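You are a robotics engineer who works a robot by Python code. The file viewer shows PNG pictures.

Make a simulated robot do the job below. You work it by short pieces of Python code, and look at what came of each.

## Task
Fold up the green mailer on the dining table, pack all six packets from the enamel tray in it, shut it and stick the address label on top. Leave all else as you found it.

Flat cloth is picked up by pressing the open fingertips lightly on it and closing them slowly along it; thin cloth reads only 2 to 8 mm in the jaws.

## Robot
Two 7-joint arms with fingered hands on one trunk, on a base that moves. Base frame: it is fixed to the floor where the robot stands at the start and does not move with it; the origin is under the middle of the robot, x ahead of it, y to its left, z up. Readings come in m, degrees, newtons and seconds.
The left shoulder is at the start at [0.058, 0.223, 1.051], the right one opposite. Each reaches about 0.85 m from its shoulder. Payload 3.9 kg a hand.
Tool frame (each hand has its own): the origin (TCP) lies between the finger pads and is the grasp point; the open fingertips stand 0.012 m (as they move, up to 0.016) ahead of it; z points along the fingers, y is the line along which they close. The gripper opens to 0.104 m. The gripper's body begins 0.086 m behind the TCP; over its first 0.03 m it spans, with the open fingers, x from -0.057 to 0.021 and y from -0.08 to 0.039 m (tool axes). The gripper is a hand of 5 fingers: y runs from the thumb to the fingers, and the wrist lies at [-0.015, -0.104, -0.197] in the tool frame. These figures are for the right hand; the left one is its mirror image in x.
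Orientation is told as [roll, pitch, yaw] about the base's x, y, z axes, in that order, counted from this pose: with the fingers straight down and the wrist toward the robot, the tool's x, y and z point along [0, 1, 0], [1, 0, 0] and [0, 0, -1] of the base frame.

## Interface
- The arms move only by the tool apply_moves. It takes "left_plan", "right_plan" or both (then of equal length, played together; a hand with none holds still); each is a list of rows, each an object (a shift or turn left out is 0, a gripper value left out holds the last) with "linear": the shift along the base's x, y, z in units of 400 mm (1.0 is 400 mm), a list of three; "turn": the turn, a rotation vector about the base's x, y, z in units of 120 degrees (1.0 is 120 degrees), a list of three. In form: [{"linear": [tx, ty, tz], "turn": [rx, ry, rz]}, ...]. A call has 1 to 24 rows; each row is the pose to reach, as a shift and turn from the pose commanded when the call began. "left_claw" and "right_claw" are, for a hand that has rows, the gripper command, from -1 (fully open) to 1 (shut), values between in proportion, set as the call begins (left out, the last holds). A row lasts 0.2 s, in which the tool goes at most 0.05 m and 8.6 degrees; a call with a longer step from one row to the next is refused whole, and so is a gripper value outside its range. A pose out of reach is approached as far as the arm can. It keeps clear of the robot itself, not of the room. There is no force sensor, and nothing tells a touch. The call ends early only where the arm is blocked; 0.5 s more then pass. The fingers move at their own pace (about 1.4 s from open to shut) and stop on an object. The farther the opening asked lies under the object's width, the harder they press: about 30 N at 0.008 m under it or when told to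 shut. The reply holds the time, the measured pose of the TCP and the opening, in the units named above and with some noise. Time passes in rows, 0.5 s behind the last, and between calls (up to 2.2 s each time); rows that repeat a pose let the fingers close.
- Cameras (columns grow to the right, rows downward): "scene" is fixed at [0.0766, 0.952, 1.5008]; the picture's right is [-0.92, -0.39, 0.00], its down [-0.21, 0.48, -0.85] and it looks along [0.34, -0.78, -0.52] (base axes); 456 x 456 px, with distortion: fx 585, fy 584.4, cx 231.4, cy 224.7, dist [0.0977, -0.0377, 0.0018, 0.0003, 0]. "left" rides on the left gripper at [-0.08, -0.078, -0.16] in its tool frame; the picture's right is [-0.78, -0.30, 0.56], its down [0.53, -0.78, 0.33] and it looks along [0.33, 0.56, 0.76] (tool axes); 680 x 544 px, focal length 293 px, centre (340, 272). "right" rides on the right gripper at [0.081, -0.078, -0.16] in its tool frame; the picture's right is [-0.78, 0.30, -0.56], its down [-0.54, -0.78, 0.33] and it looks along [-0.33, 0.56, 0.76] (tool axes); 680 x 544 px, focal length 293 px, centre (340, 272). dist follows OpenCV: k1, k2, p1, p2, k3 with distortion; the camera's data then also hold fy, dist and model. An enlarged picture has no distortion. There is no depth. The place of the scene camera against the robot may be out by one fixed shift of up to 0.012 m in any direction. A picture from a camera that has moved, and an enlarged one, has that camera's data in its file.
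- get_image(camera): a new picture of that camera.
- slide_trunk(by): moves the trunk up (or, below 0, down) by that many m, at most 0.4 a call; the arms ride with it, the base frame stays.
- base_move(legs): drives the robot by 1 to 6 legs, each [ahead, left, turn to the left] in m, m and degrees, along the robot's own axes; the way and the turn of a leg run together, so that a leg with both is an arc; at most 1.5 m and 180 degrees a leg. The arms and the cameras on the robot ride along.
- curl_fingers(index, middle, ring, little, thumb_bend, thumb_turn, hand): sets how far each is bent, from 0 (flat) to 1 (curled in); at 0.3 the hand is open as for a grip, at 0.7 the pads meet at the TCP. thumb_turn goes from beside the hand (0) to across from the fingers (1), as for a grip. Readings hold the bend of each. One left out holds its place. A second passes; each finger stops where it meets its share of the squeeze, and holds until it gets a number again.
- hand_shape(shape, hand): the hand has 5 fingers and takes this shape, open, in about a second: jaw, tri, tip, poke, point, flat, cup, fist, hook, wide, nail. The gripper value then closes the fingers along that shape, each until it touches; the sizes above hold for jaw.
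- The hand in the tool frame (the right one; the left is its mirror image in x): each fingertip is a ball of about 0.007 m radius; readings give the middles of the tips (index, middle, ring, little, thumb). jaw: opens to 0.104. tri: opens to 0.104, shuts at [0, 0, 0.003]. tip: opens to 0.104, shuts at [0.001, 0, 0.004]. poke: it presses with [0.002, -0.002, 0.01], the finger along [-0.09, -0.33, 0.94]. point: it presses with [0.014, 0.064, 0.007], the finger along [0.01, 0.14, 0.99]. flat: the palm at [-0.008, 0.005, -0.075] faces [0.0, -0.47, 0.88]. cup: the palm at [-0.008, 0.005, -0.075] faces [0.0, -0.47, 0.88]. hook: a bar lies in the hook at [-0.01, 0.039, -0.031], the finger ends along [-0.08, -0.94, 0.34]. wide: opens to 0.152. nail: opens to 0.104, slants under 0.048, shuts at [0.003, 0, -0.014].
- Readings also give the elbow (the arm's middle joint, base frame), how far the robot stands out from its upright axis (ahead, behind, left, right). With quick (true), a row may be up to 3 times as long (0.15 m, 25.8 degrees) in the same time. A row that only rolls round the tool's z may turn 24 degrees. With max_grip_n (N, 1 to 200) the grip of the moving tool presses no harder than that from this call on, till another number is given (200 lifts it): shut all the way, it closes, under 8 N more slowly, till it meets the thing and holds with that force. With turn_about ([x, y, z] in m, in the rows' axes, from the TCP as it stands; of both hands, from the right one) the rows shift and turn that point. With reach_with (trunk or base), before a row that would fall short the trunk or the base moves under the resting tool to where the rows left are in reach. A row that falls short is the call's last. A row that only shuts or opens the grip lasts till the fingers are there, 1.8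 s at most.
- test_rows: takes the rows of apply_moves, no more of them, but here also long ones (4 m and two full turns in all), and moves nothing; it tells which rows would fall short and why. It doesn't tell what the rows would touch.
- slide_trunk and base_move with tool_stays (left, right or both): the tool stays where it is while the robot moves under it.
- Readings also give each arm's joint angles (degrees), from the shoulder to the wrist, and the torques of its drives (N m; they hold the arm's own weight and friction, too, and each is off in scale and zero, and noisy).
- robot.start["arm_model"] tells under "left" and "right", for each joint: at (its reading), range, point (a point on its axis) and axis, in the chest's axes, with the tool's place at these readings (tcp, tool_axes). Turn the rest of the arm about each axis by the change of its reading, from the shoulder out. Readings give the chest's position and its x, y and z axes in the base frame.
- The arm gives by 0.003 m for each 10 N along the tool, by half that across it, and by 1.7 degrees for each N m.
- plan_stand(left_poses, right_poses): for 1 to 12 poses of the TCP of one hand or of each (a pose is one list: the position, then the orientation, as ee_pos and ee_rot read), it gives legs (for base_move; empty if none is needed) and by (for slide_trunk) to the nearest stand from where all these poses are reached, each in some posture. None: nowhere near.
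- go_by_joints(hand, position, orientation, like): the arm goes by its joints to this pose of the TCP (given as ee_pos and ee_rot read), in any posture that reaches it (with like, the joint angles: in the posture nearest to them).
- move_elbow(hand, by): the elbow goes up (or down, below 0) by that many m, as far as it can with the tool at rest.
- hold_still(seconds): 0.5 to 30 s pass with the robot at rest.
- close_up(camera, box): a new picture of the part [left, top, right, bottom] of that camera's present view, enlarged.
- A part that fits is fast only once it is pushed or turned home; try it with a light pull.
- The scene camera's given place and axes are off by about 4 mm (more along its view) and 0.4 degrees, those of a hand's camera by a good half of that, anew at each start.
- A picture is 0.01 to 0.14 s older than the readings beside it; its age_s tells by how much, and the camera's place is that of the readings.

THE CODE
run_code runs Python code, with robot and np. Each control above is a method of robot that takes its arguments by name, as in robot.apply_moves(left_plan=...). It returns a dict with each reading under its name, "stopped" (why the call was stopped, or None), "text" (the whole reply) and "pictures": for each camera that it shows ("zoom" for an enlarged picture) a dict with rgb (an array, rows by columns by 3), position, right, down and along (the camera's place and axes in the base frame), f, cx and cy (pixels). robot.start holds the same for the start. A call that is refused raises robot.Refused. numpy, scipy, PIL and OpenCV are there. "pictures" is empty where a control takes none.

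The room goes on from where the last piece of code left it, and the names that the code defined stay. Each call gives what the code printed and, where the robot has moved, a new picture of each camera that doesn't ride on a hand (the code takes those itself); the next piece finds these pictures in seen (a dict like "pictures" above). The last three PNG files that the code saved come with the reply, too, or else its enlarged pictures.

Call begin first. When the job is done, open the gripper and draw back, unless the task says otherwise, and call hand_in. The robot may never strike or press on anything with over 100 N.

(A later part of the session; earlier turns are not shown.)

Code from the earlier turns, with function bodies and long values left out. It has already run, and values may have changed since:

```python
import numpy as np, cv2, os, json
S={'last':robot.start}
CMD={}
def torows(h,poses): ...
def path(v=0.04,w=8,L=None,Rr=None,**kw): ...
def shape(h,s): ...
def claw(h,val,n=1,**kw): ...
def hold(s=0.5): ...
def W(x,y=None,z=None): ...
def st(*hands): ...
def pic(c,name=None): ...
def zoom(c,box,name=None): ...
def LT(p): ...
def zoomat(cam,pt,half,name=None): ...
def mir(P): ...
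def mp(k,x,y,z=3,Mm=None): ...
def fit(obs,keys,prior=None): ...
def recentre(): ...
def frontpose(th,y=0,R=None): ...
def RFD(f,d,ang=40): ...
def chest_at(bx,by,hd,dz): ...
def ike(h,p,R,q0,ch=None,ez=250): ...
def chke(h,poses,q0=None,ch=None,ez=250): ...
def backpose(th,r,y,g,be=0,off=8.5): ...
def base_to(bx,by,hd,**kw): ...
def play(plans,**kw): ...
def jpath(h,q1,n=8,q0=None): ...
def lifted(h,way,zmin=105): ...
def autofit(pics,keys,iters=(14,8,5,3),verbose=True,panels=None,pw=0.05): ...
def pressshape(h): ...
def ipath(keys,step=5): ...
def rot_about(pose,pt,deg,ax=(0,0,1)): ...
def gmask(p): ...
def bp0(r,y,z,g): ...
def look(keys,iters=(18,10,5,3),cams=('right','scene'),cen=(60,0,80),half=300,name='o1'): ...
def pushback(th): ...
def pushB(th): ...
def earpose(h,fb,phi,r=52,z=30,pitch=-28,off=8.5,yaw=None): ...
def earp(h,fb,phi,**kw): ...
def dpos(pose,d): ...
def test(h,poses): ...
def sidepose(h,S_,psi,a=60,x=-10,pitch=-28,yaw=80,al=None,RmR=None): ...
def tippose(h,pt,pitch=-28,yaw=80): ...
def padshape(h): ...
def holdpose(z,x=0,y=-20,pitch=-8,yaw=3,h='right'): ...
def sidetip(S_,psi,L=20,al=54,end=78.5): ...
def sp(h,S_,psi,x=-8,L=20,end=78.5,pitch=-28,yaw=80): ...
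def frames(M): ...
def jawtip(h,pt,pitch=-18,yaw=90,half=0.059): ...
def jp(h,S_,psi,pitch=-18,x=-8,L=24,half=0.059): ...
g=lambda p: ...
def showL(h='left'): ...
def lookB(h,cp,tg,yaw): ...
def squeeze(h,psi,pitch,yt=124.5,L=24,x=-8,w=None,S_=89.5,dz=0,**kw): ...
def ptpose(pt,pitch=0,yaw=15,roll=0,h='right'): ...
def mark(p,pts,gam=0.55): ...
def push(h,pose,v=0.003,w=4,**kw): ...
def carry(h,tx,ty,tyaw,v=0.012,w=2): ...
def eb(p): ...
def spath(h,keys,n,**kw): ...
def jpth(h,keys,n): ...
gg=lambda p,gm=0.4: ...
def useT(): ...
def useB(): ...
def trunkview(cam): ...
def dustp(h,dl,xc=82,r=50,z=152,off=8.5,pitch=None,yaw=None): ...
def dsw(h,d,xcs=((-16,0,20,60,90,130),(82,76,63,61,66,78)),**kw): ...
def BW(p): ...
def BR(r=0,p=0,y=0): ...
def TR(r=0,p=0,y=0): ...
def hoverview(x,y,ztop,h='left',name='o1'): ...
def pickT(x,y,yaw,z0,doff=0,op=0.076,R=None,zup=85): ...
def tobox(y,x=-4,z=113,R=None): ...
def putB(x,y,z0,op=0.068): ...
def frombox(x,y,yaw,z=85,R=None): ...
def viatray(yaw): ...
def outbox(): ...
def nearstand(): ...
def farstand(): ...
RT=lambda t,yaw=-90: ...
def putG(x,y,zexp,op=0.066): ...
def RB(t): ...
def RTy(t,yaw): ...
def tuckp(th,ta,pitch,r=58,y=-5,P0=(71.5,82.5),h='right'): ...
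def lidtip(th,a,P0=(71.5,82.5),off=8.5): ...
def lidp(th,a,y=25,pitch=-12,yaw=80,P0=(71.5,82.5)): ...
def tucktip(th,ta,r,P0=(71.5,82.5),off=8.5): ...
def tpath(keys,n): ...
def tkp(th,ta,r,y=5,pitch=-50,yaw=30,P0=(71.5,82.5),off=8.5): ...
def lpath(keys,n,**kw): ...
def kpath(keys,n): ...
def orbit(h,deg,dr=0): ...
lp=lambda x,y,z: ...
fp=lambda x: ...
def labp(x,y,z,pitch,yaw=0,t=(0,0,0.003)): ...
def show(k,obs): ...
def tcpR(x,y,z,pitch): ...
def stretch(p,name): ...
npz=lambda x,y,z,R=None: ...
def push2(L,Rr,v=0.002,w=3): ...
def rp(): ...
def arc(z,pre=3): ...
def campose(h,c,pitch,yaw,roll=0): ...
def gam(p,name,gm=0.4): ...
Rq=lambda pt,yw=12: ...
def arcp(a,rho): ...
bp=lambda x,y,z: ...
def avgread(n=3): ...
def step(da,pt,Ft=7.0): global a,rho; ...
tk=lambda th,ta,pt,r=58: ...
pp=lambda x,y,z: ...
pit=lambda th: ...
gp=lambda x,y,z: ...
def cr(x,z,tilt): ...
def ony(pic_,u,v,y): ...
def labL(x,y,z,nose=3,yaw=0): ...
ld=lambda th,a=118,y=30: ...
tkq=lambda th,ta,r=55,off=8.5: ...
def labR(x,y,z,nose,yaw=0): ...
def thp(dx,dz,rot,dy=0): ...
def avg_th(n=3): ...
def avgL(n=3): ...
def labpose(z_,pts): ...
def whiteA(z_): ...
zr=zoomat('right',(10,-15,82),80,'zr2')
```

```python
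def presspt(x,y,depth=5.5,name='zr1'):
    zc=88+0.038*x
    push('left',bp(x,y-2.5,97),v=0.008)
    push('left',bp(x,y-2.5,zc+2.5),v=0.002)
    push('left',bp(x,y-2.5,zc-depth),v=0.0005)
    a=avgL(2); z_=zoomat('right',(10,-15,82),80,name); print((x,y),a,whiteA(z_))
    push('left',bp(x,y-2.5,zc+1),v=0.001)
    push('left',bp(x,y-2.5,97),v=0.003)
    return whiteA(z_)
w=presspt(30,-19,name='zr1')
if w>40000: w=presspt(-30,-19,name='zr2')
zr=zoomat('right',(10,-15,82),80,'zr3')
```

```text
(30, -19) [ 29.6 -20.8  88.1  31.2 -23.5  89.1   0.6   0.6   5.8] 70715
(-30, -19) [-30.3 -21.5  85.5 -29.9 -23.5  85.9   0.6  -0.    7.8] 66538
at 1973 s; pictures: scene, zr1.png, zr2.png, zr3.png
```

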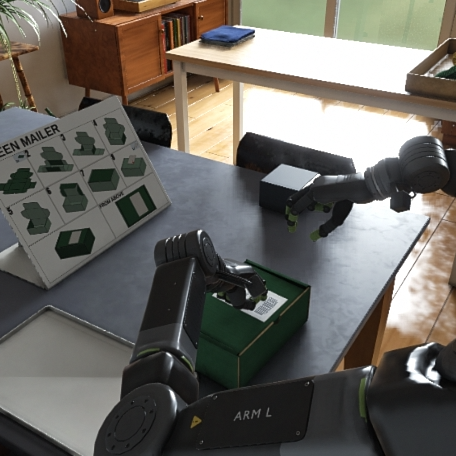

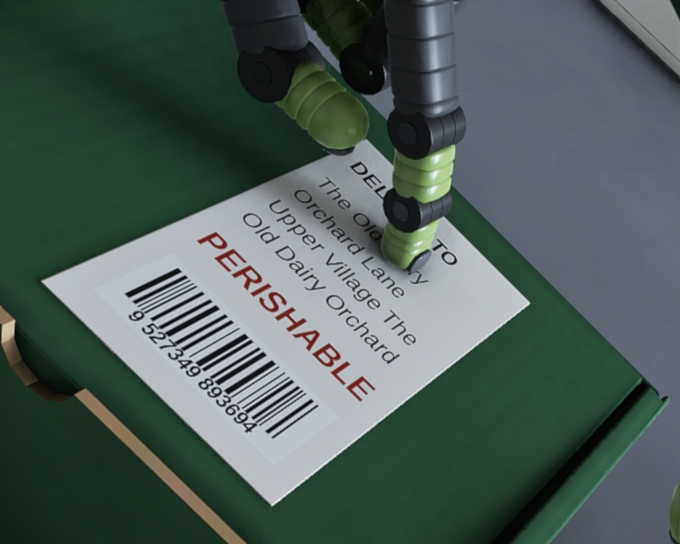

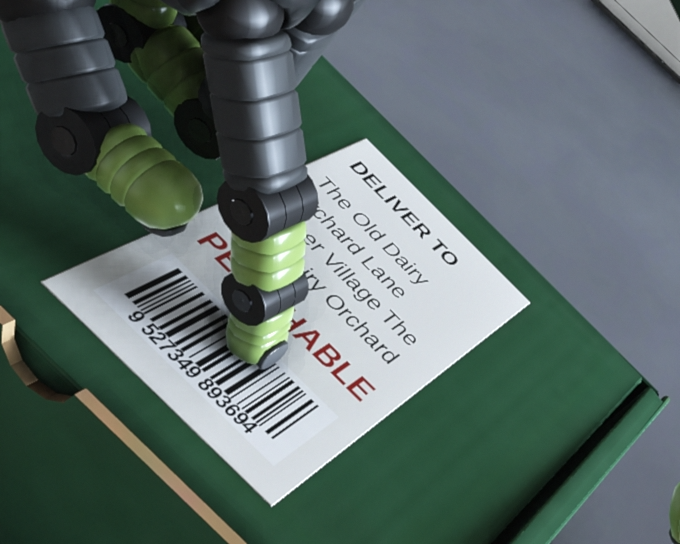

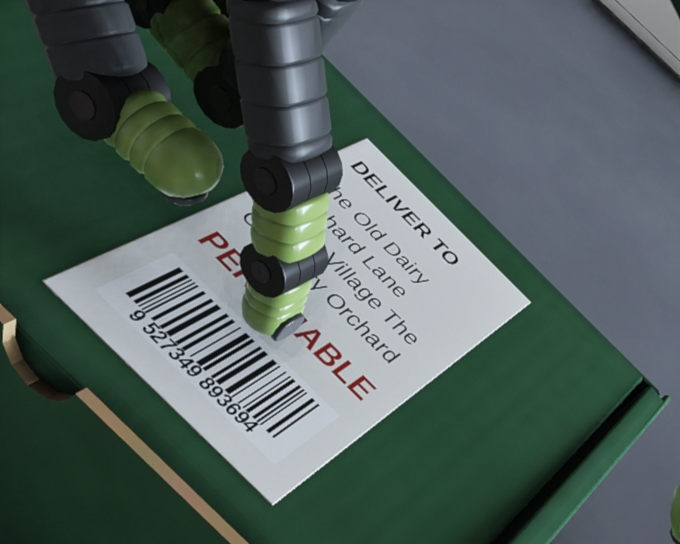

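```python
for i,(x,y) in enumerate([(-44,-43),(-44,7),(44,7),(44,-43)]):
    w=presspt(x,y,depth=5.5 if x>0 else 5,name='zr%d'%(1+i%2))
    if w<40000: break
push('left',bp(30,10,110),v=0.006)
zr=zoomat('right',(10,-15,82),80,'zr3')
```

```text
(-44, -43) [-42.8 -44.3  85.8 -43.1 -46.8  86.4   0.    2.7   8.8] 49654
(-44, 7) [-42.8   4.2  84.7 -42.8   2.6  85.6  -0.    1.4   8.9] 73461
(44, 7) [44.   5.2 88.4 44.8  2.8 89.4  0.2  0.6  5.2] 77522
(44, -43) [ 44.8 -44.6  89.5  45.2 -47.1  90.1  -0.4   0.8   5.4] 71312
at 2015 s; pictures: scene, zr1.png, zr2.png, zr3.png
```

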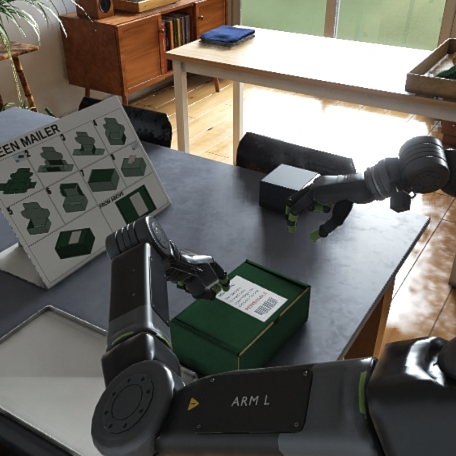

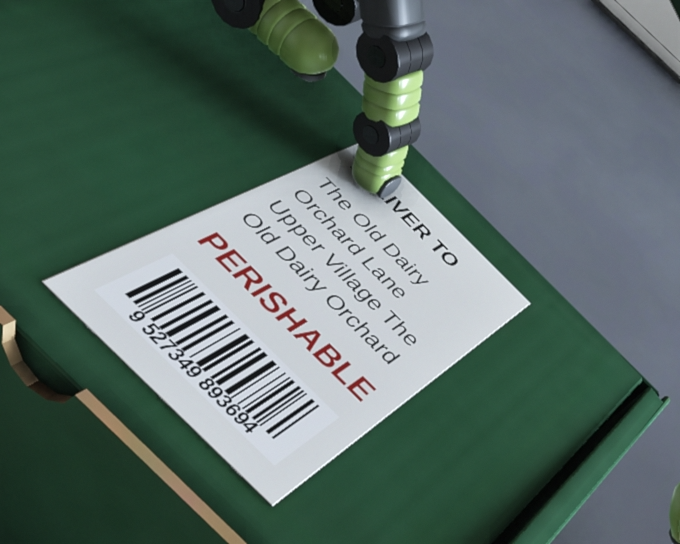

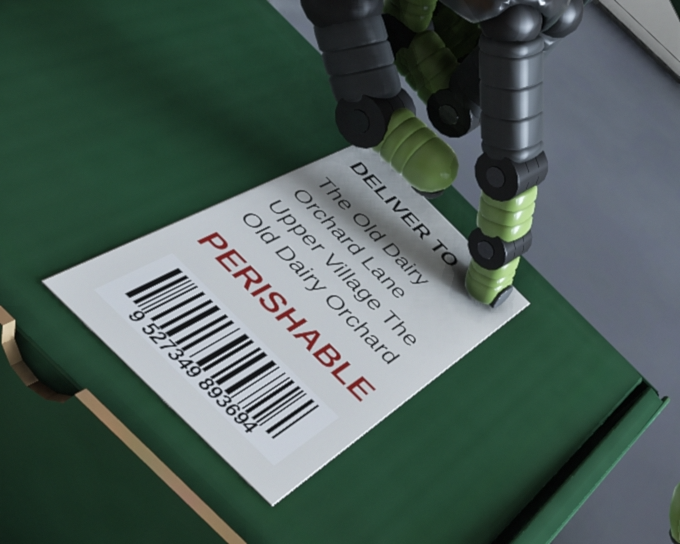

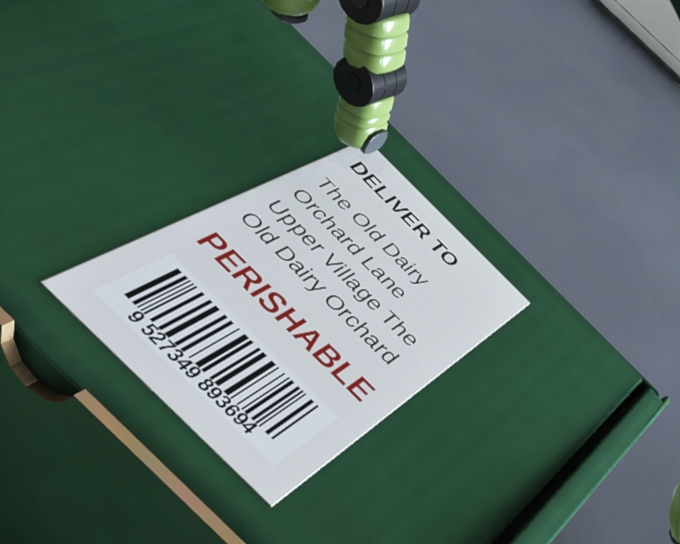

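```python
z0=zoomat('right',(10,-15,82),80,'zr0')
push('left',bp(38,31,97),v=0.005)
push('left',bp(38,31,91),v=0.002)
push('left',bp(38,31,88.3),v=0.0007)
print(avgL(2)); zoomat('right',(10,-15,82),80,'zr1')
for y in (26,23,20,17):
    push('left',bp(38,y,88.3),v=0.001); print(y,avgL(1))
zoomat('right',(10,-15,82),80,'zr2')
push('left',bp(38,17,92),v=0.001)
push('left',bp(30,10,110),v=0.005)
zr=zoomat('right',(10,-15,82),80,'zr3')
```

```text
[39.8 33.8 88.1 39.3 30.6 88.8  0.8 -1.   0.6]
26 [38.3 30.  87.9 38.9 25.6 89.6  0.9  0.9  1.4]
23 [39.  24.1 87.9 39.1 21.9 89.2  0.6 -0.3  1.3]
20 [39.2 22.9 86.7 38.8 19.6 88.4  0.   0.6  2.3]
17 [39.3 17.5 88.2 39.9 16.5 88.3  0.9  1.2  1.4]
at 2029 s; pictures: scene, zr1.png, zr2.png, zr3.png
```

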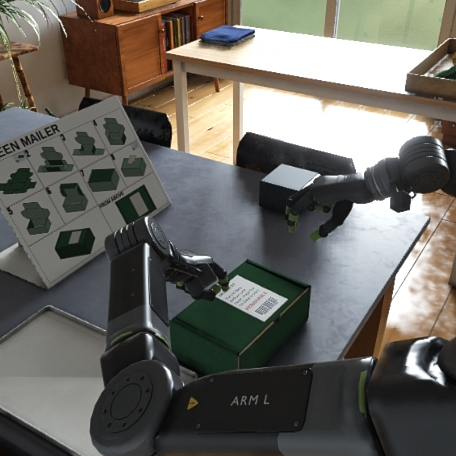

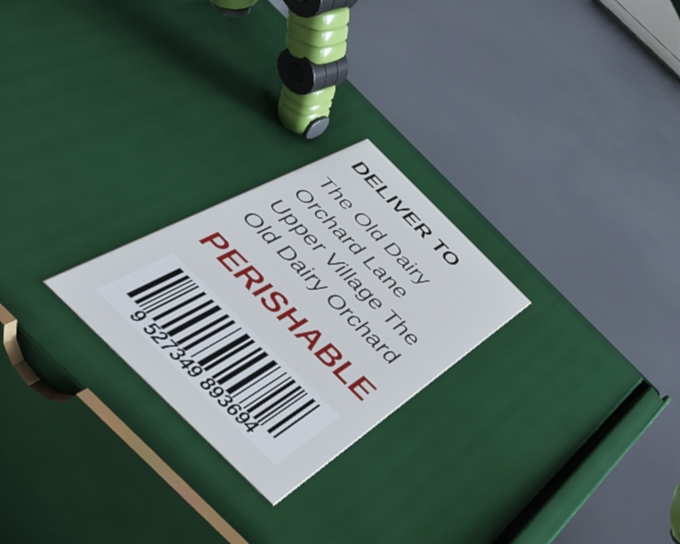

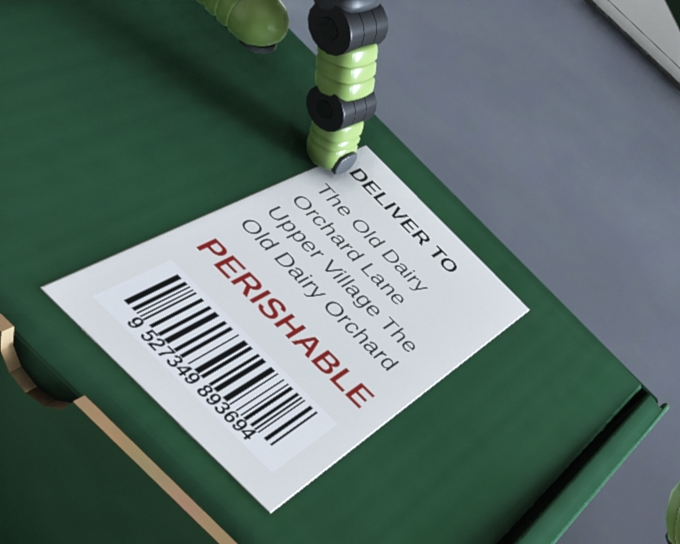

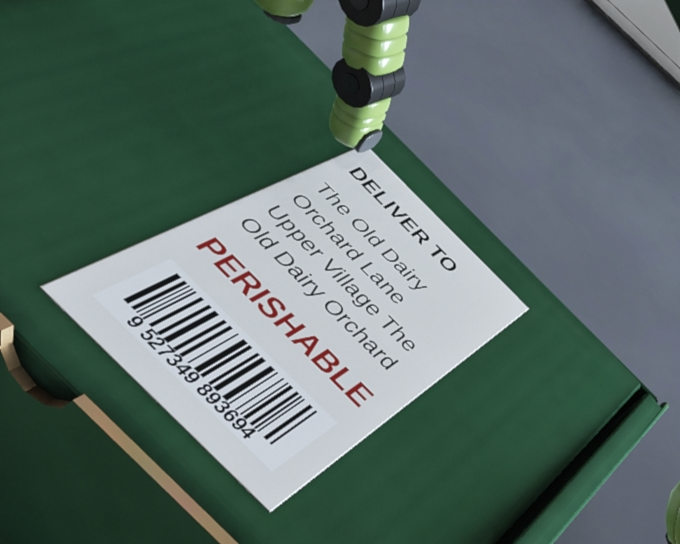

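```python
import cv2
def shift(a,b,box,s=25):
    A=cv2.cvtColor(a['rgb'],cv2.COLOR_RGB2GRAY); B=cv2.cvtColor(b['rgb'],cv2.COLOR_RGB2GRAY)
    l,t,r,bt=box; T=A[t:bt,l:r]; L0,T0=max(0,l-s),max(0,t-s)
    m=cv2.matchTemplate(B[T0:bt+s,L0:r+s],T,cv2.TM_CCOEFF_NORMED); _,mx,_,loc=cv2.minMaxLoc(m)
    return (loc[0]+L0-l,loc[1]+T0-t,round(mx,2))
def rep(a,b):
    print('label nearR',shift(a,b,(230,440,320,515)),'label farR',shift(a,b,(480,260,545,340)),'nearL',shift(a,b,(30,250,110,320)),'| box corner',shift(a,b,(600,360,672,440)),'notch',shift(a,b,(20,365,110,440)), 'card',shift(a,b,(600,15,665,80)))
rep(z0,zr)
push('left',bp(35,0,97),v=0.005)
push('left',bp(35,0,91),v=0.002)
push('left',bp(35,0,86),v=0.0006); print(avgL(2))
for y in (-4,-8,-12,-16):
    push('left',bp(35,y,86),v=0.001); print(y,avgL(1))
zz=zoomat('right',(10,-15,82),80,'zr2'); rep(z0,zz)
push('left',bp(35,-16,92),v=0.001)
push('left',bp(30,10,110),v=0.005)
zr=zoomat('right',(10,-15,82),80,'zr3'); rep(z0,zr)
```

```text
label nearR (-1, 5, 1.0) label farR (-1, 6, 0.99) nearL (-1, 5, 1.0) | box corner (-2, 6, 0.99) notch (-1, 5, 1.0) card (-6, 1, 1.0)
[35.9  1.2 88.7 35.8 -1.2 88.8  0.7 -0.2  2.6]
-4 [34.7  0.3 87.1 34.8 -3.6 89.   0.7  1.8  4.8]
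-8 [35.4 -6.3 88.2 35.9 -8.8 89.5  0.4  2.2  6.2]
-12 [ 38.  -11.1  87.6  37.8 -12.6  88.7   0.5   1.4   3. ]
-16 [ 35.  -14.9  86.3  34.9 -16.4  87.6   1.2   1.2   3.6]
label nearR (-1, 6, 1.0) label farR (-1, 7, 1.0) nearL (0, 6, 1.0) | box corner (-1, 7, 1.0) notch (0, 6, 1.0) card (-5, 2, 1.0)
label nearR (-1, 6, 1.0) label farR (-1, 6, 1.0) nearL (0, 5, 1.0) | box corner (-1, 6, 1.0) notch (-1, 5, 0.99) card (-7, 0, 1.0)
at 2044 s; pictures: scene, zr2.png, zr3.png
```

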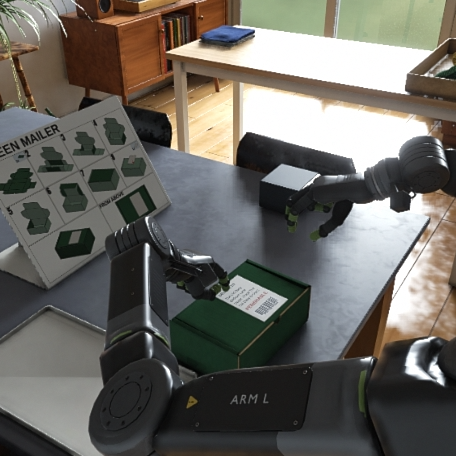

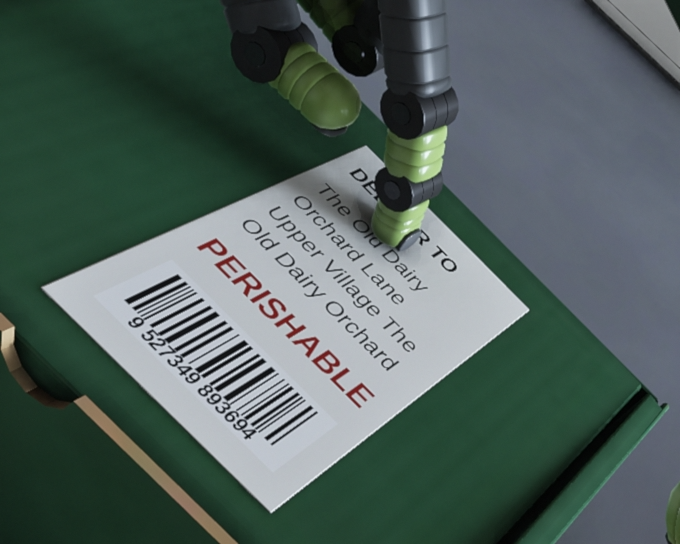

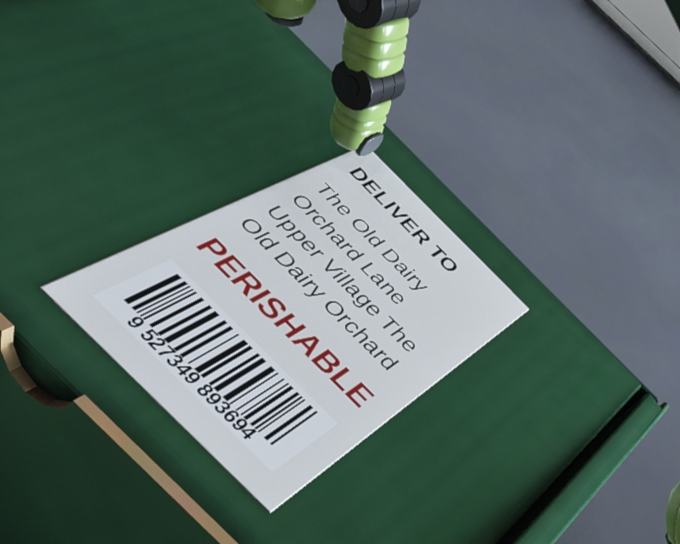

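```python
def stroke(y,x0,x1,depth=4):
    zc=lambda x:88+0.038*x
    push('left',bp(x0,y-2.5,97),v=0.008)
    push('left',bp(x0,y-2.5,zc(x0)+2.5),v=0.002)
    push('left',bp(x0,y-2.5,zc(x0)-depth),v=0.0007)
    for x in np.linspace(x0,x1,5)[1:]:
        push('left',bp(x,y-2.5,zc(x)-depth),v=0.003); a=avgL(1); print((x,y),a[:3],a[6:])
    push('left',bp(x1,y-2.5,zc(x1)+1),v=0.001)
    push('left',bp(x1,y-2.5,97),v=0.003)
stroke(-18,48,-48)
zr=zoomat('right',(10,-15,82),80,'zr1'); rep(z0,zr)
stroke(8,-48,48)
zr=zoomat('right',(10,-15,82),80,'zr2'); rep(z0,zr)
stroke(-44,48,-48)
push('left',bp(30,10,112),v=0.008)
zr=zoomat('right',(10,-15,82),80,'zr3'); rep(z0,zr)
```

```text
(np.float64(24.0), -18) [ 24.9 -18.4  86.7] [ 2.3 -0.8  3.5]
(np.float64(0.0), -18) [  0.7 -19.6  87. ] [1.9 0.5 6.5]
(np.float64(-24.0), -18) [-22.6 -20.1  85.9] [ 3.  -0.6  7.5]
(np.float64(-48.0), -18) [-44.5 -20.4  85. ] [2.2 0.6 7.3]
label nearR (-2, 6, 1.0) label farR (-2, 6, 1.0) nearL (-2, 6, 1.0) | box corner (-2, 7, 0.99) notch (-2, 6, 0.99) card (-7, 0, 1.0)
(np.float64(-24.0), 8) [-26.3   7.2  84.6] [-2.1 -0.2  6.6]
(np.float64(0.0), 8) [-3.4  6.  85.5] [-2.6  0.1  6.8]
(np.float64(24.0), 8) [21.8  8.6 86.2] [-1.9 -0.2  5.6]
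(np.float64(48.0), 8) [47.2  6.2 87.8] [-2.  -0.7  5.1]
label nearR (-1, 5, 1.0) label farR (-1, 6, 1.0) nearL (0, 5, 1.0) | box corner (-1, 6, 0.99) notch (-1, 5, 1.0) card (-4, 3, 1.0)
(np.float64(24.0), -44) [ 26.1 -46.4  87. ] [ 2.9 -0.3  4. ]
(np.float64(0.0), -44) [  1.4 -44.9  86.6] [2.6 0.1 5.3]
(np.float64(-24.0), -44) [-21.5 -44.3  85.2] [2.2 1.6 6.8]
(np.float64(-48.0), -44) [-47.3 -46.9  83.7] [2.  1.  5.6]
label nearR (-2, 6, 1.0) label farR (-1, 6, 1.0) nearL (-1, 6, 1.0) | box corner (-1, 6, 0.99) notch (-1, 6, 0.99) card (-5, 2, 1.0)
at 2101 s; pictures: scene, zr1.png, zr2.png, zr3.png
```

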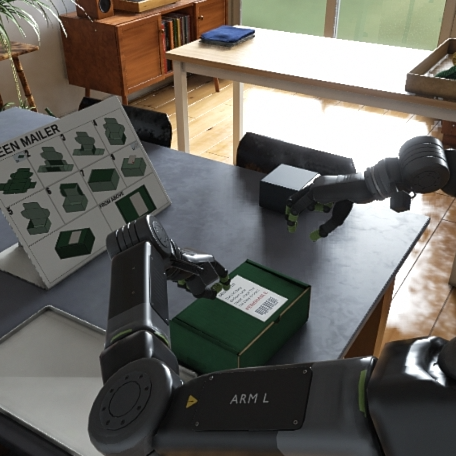

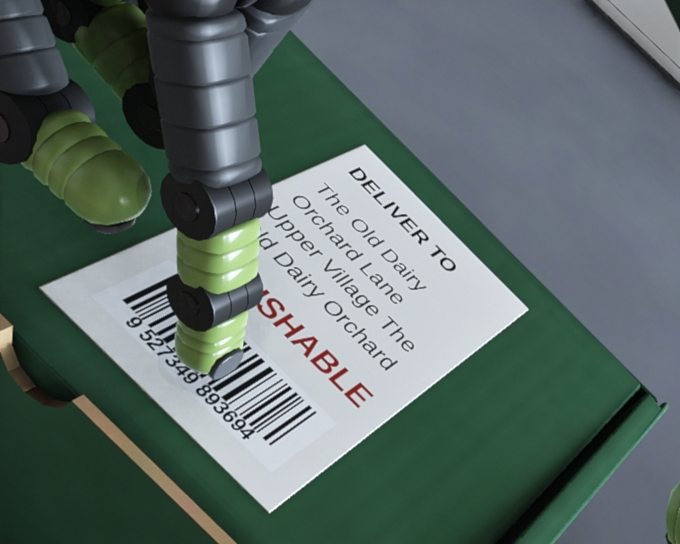

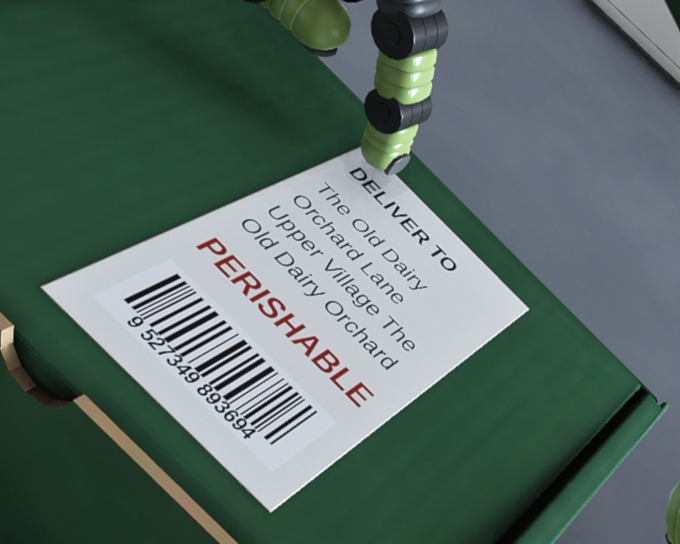

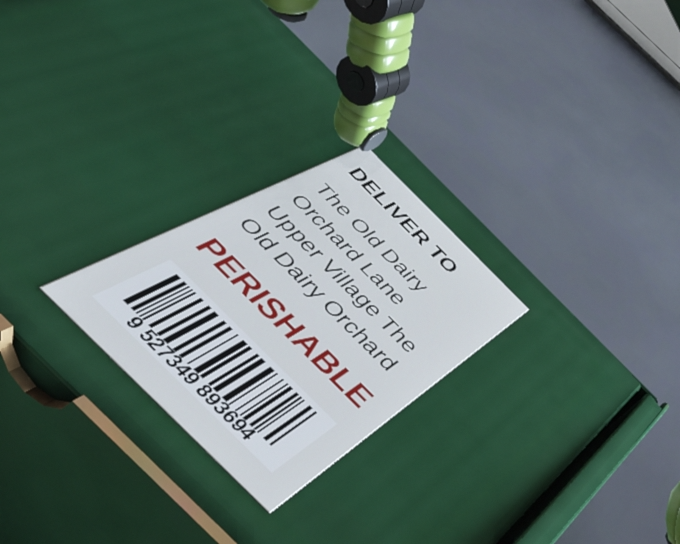

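```python
push('left',bp(-35,32,97),v=0.006)
push('left',bp(-35,32,89),v=0.002)
for z in (88,87,86,85,84.3):
    push('left',bp(-35,32,z),v=0.0007); a=avgL(3); print(z,a)
    if a[8]>1.5: break
zt=z
z1=zoomat('right',(10,-15,82),80,'zr1')
for y in (26,23,21,19,17,14):
    push('left',bp(-35,y,zt),v=0.001); print(y,avgL(2))
zz=zoomat('right',(10,-15,82),80,'zr2')
push('left',bp(-35,14,92),v=0.001)
push('left',bp(30,10,112),v=0.006)
zr=zoomat('right',(10,-15,82),80,'zr3'); rep(z0,zr)
```

```text
88 [-35.6  34.8  85.7 -35.3  32.   86.9   0.1  -0.2   1.3]
87 [-35.3  33.6  85.2 -35.2  30.8  86.1  -0.1   0.2   2.6]
26 [-35.2  29.1  85.9 -35.4  25.5  87.2   0.   -0.2   2.8]
23 [-34.5  24.   86.2 -34.3  21.4  87.4   0.2   0.8   2.6]
21 [-35.2  22.2  85.3 -35.4  19.8  86.8  -0.    1.    3. ]
19 [-35.2  21.3  86.  -35.   18.6  86.9   0.2   0.5   1.8]
17 [-35.4  19.   87.  -35.3  16.2  87.8   0.2   0.    1.5]
14 [-33.8  13.   86.5 -33.8  11.7  86.6   0.2   0.4   2.2]
label nearR (-2, 6, 1.0) label farR (-1, 6, 1.0) nearL (-1, 6, 1.0) | box corner (-1, 6, 0.99) notch (-1, 6, 0.99) card (-6, 1, 1.0)
at 2126 s; pictures: scene, zr1.png, zr2.png, zr3.png
```

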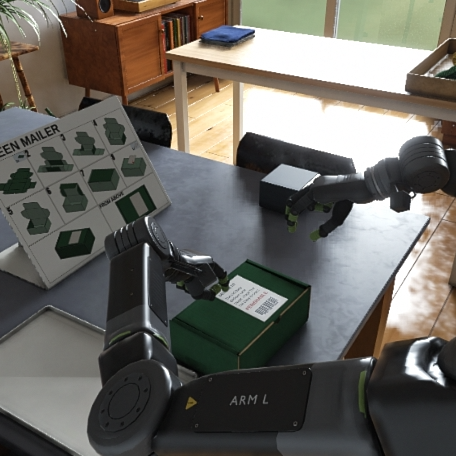

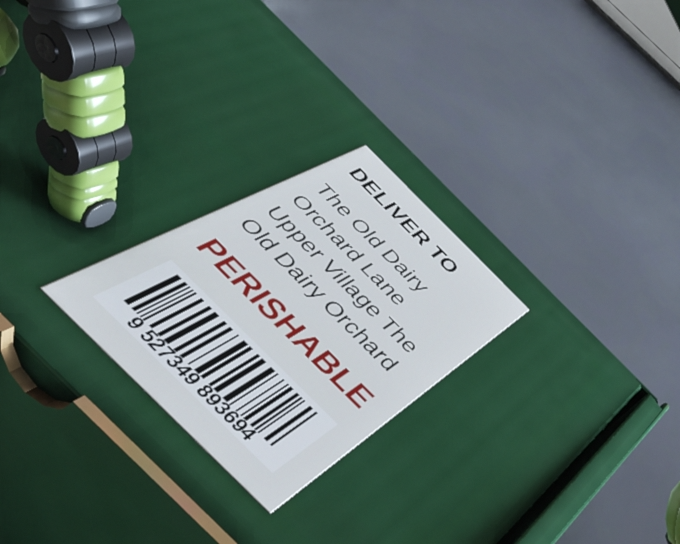

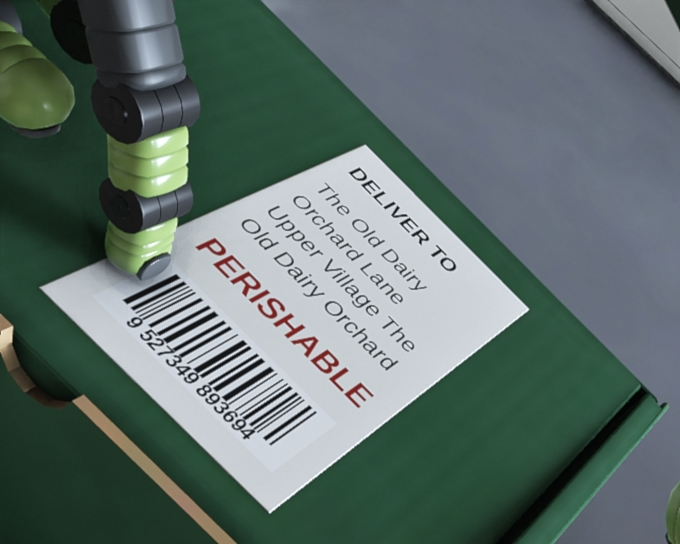

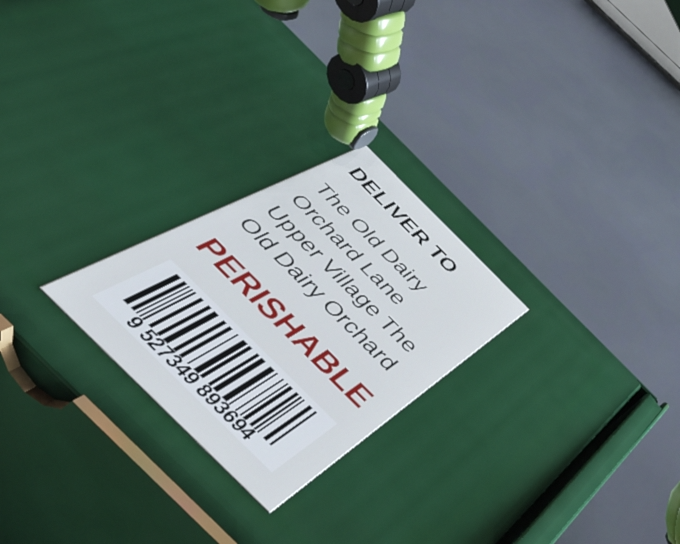

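```python
path(L=bp(-40,60,200),v=0.015) if False else push('left',bp(-30,60,200),v=0.015)
st()
zl=zoomat('left',(0,0,60),170,'zl1')
zr=zoomat('right',(0,0,60),170,'zr1')
zs=zoomat('scene',(0,0,50),190,'zs1')
```

```text
L tcp [-21.9 126.7 194.3] rpy [  0.1  -5.  -84.9] err [-0.2  0.6  1. ] w 0.0962 bend [0.29, 1.0, 1.0, 1.0, 0.99, 0.87] q [ 62  40 -57  95  88 -67 -30]
R tcp [ -60.6 -119.3  189.8] rpy [  0.2 -20.1  19.7] err [-0.6  0.7 -0.2] w 0.0262 bend [0.5, 0.5, 1.0, 1.0, 0.69, 1.0] q [ 36  48 -39 119  41 -55  24]
at 2128 s; pictures: scene, zl1.png, zr1.png, zs1.png
```

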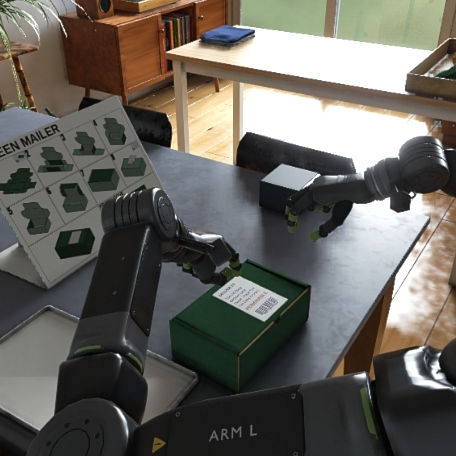

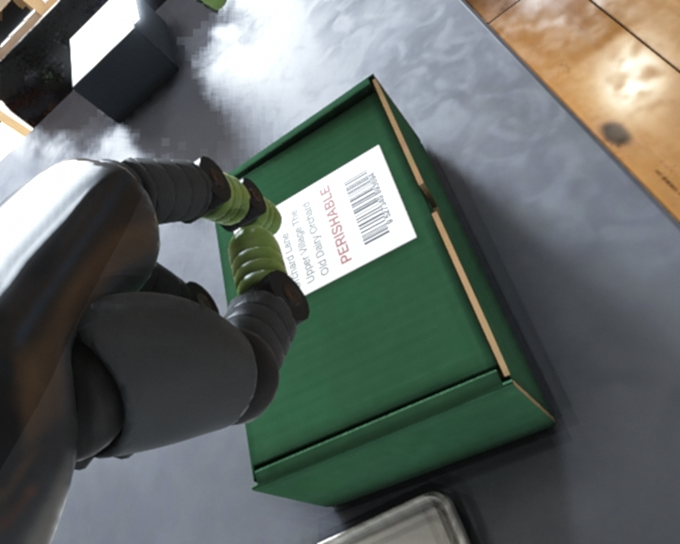

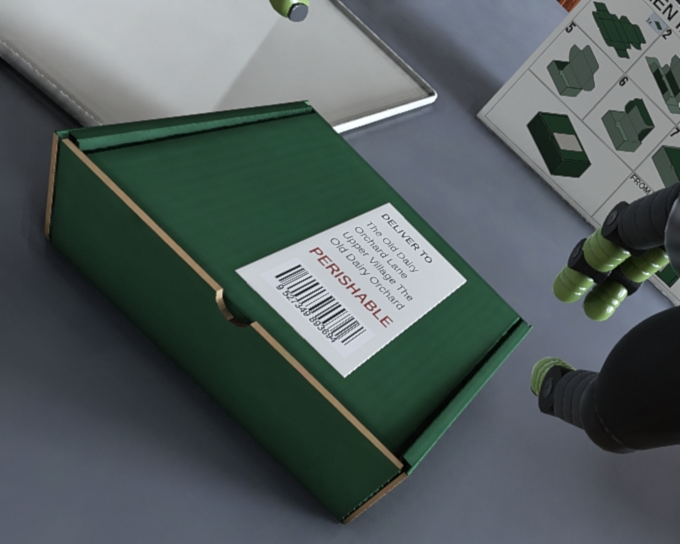

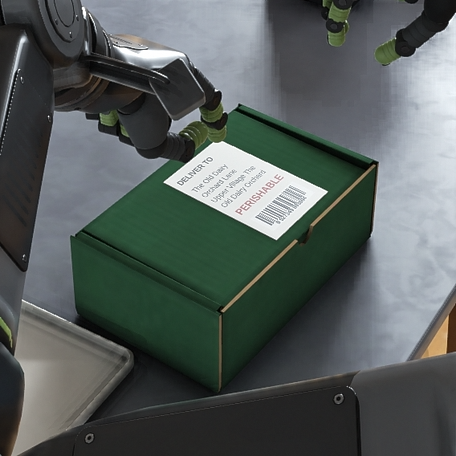

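```python
print(S['last']['robot x, y, heading'])
pL=CMD['left']; pR=CMD['right']
tgL=(W(-60,200,290),pL[1]); tgR=(W(-110,-150,290),pR[1])
try:
    print(robot.test_rows(left_plan=torows('left',[tgL]),right_plan=torows('right',[tgR]))['text'][:500])
except Exception as e: print(e)
path(L=[tgL],Rr=[tgR],v=0.02)
shape('left','jaw'); shape('right','jaw')
claw('left',-1,2,max_grip_n=200); claw('right',-1,2,max_grip_n=200)
st()
hold(3)
from PIL import Image
a=robot.start['pictures']['scene']['rgb']; b=robot.get_image(camera='scene')['pictures']['scene']['rgb']
Image.fromarray(np.hstack([a,b])).resize((1596,798),Image.LANCZOS).save('cmp.png')
zc=zoom('scene',[0,90,190,280],'card')
```

```text
[-0.1009, 0.4286, -23.4]
every row is in reach
left fingertips at the last pose, as now bent (base frame): [[0.347, 0.345, 1.056], [0.381, 0.414, 1.107], [0.396, 0.415, 1.113], [0.408, 0.414, 1.117], [0.348, 0.378, 1.079]]
right fingertips at the last pose, as now bent (base frame): [[0.273, 0.085, 1.059], [0.276, 0.068, 1.059], [0.219, 0.047, 1.11], [0.218, 0.035, 1.114], [0.235, 0.074, 1.046]]
L tcp [-59.4 200.  288.9] rpy [  0.   -4.9 -85. ] err [ 0.6  0.  -1.1] w 0.0962 bend [0.3, 0.3, 0.3, 0.31, 0.34, 0.97] q [ 67  52 -49 106 100 -76 -26]
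R tcp [-110.9 -148.8  289.2] rpy [  0.2 -20.1  19.7] err [-0.9  1.2 -0.8] w 0.0977 bend [0.32, 0.3, 0.3, 0.3, 0.34, 0.97] q [ 42  60 -30 130  57 -63  26]
at 2137 s; pictures: scene, cmp.png, card.png
```

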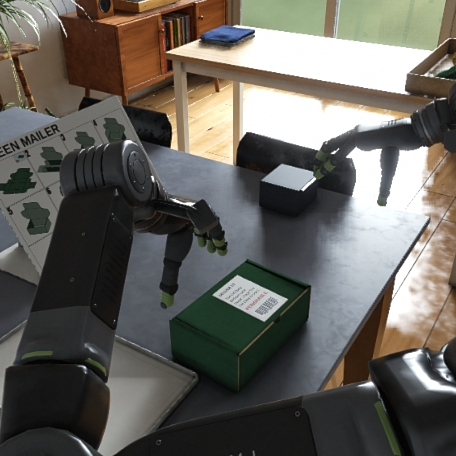

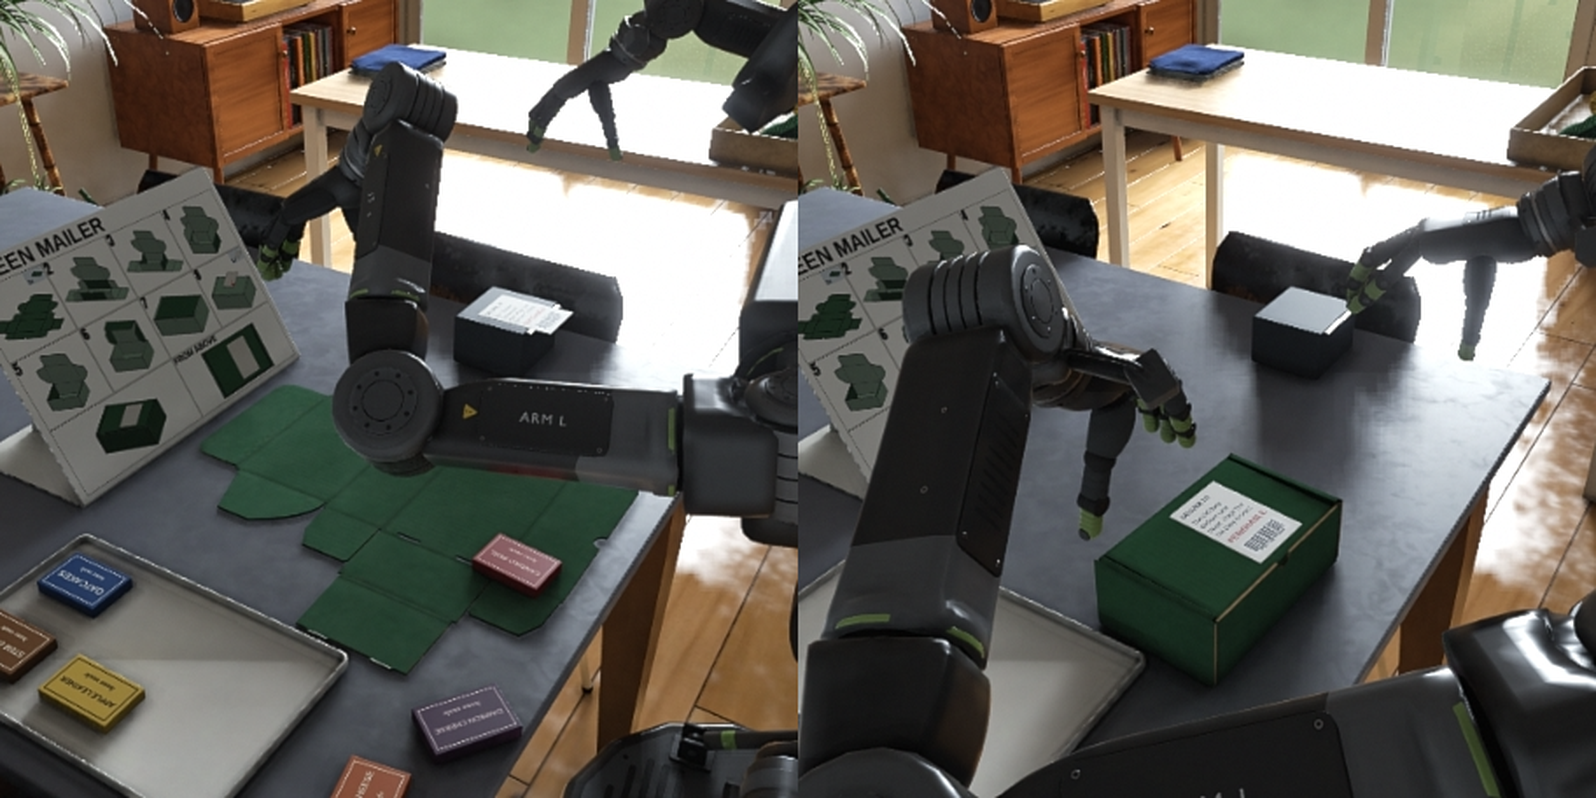

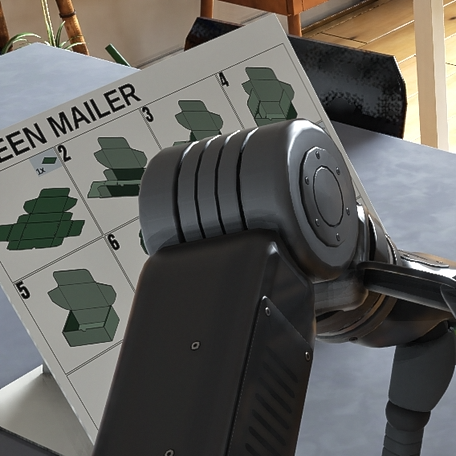

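```python
P=robot.start['pictures']; print(P.keys())
Image.fromarray(np.hstack([P['left']['rgb'],P['right']['rgb']])).save('st.png')
a=pic('left')['rgb']; b=pic('right')['rgb']
Image.fromarray(np.hstack([a,b])).save('now.png')
import os,glob
fs=sorted(glob.glob('*.png'),key=os.path.getmtime); print(os.getcwd(),len(fs),fs[:80])
```

```text
dict_keys(['scene', 'right', 'left'])
/workdir/runs/start0 39 ['left.png', 'right.png', 'l0.png', 'r0.png', 's0.png', 'z1.png', 'z2.png', 'z3.png', 'h1.png', 'h2.png', 'l2.png', 'r2.png', 'l.png', 'z.png', 'h.png', 'r.png', 's.png.png', 'r.png.png', 'l.png.png', 'o2.png', 'in0.png', 'in1.png', 'in2.png', 'l1.png', 'r1.png', 'o0.png', 'zl2.png', 'o1.png', 'zs0.png', 'zr0.png', 'zr2.png', 'zr3.png', 'zl1.png', 'zr1.png', 'zs1.png', 'cmp.png', 'card.png', 'st.png', 'now.png']
at 2139 s; pictures: st.png, now.png
```

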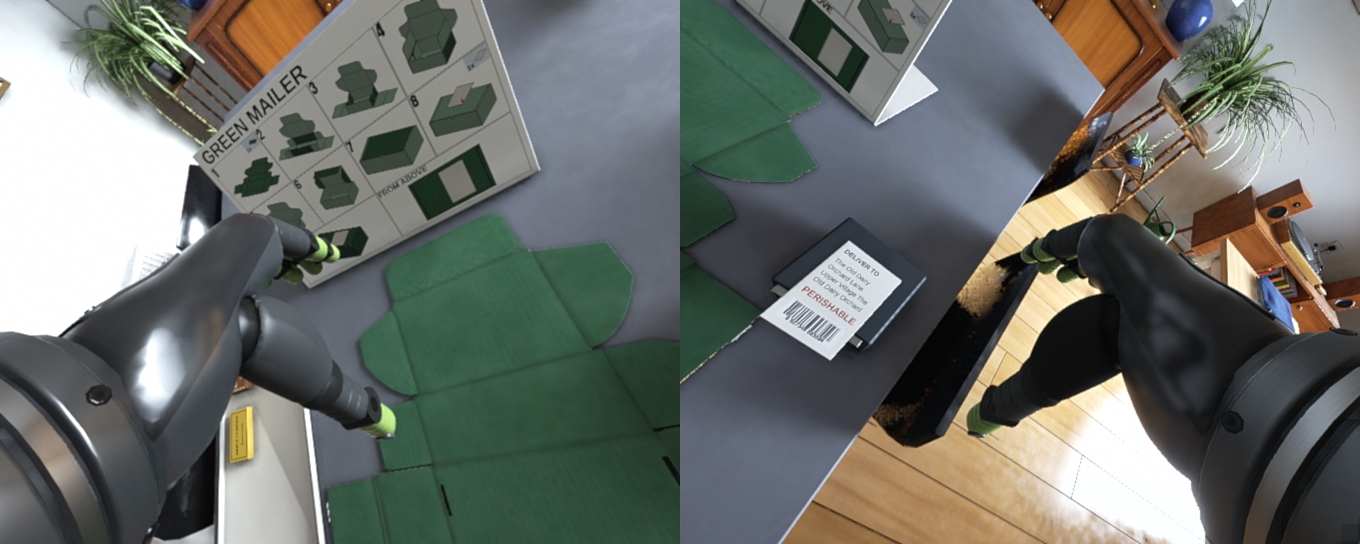

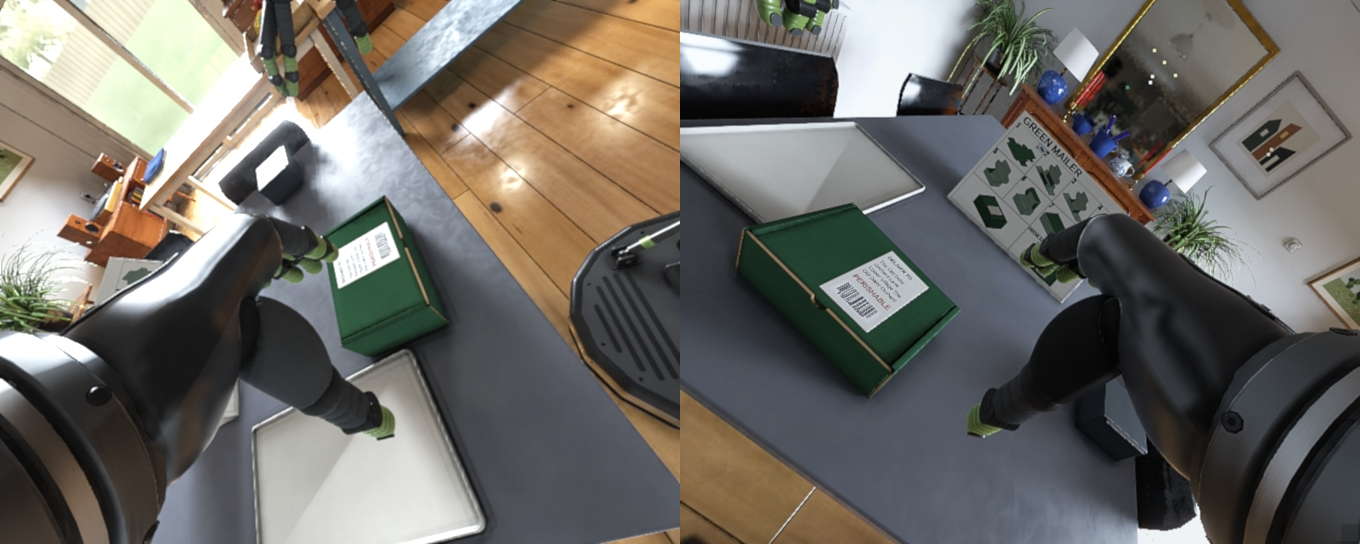

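Request:
hand_in()

```text
Handed in.
```

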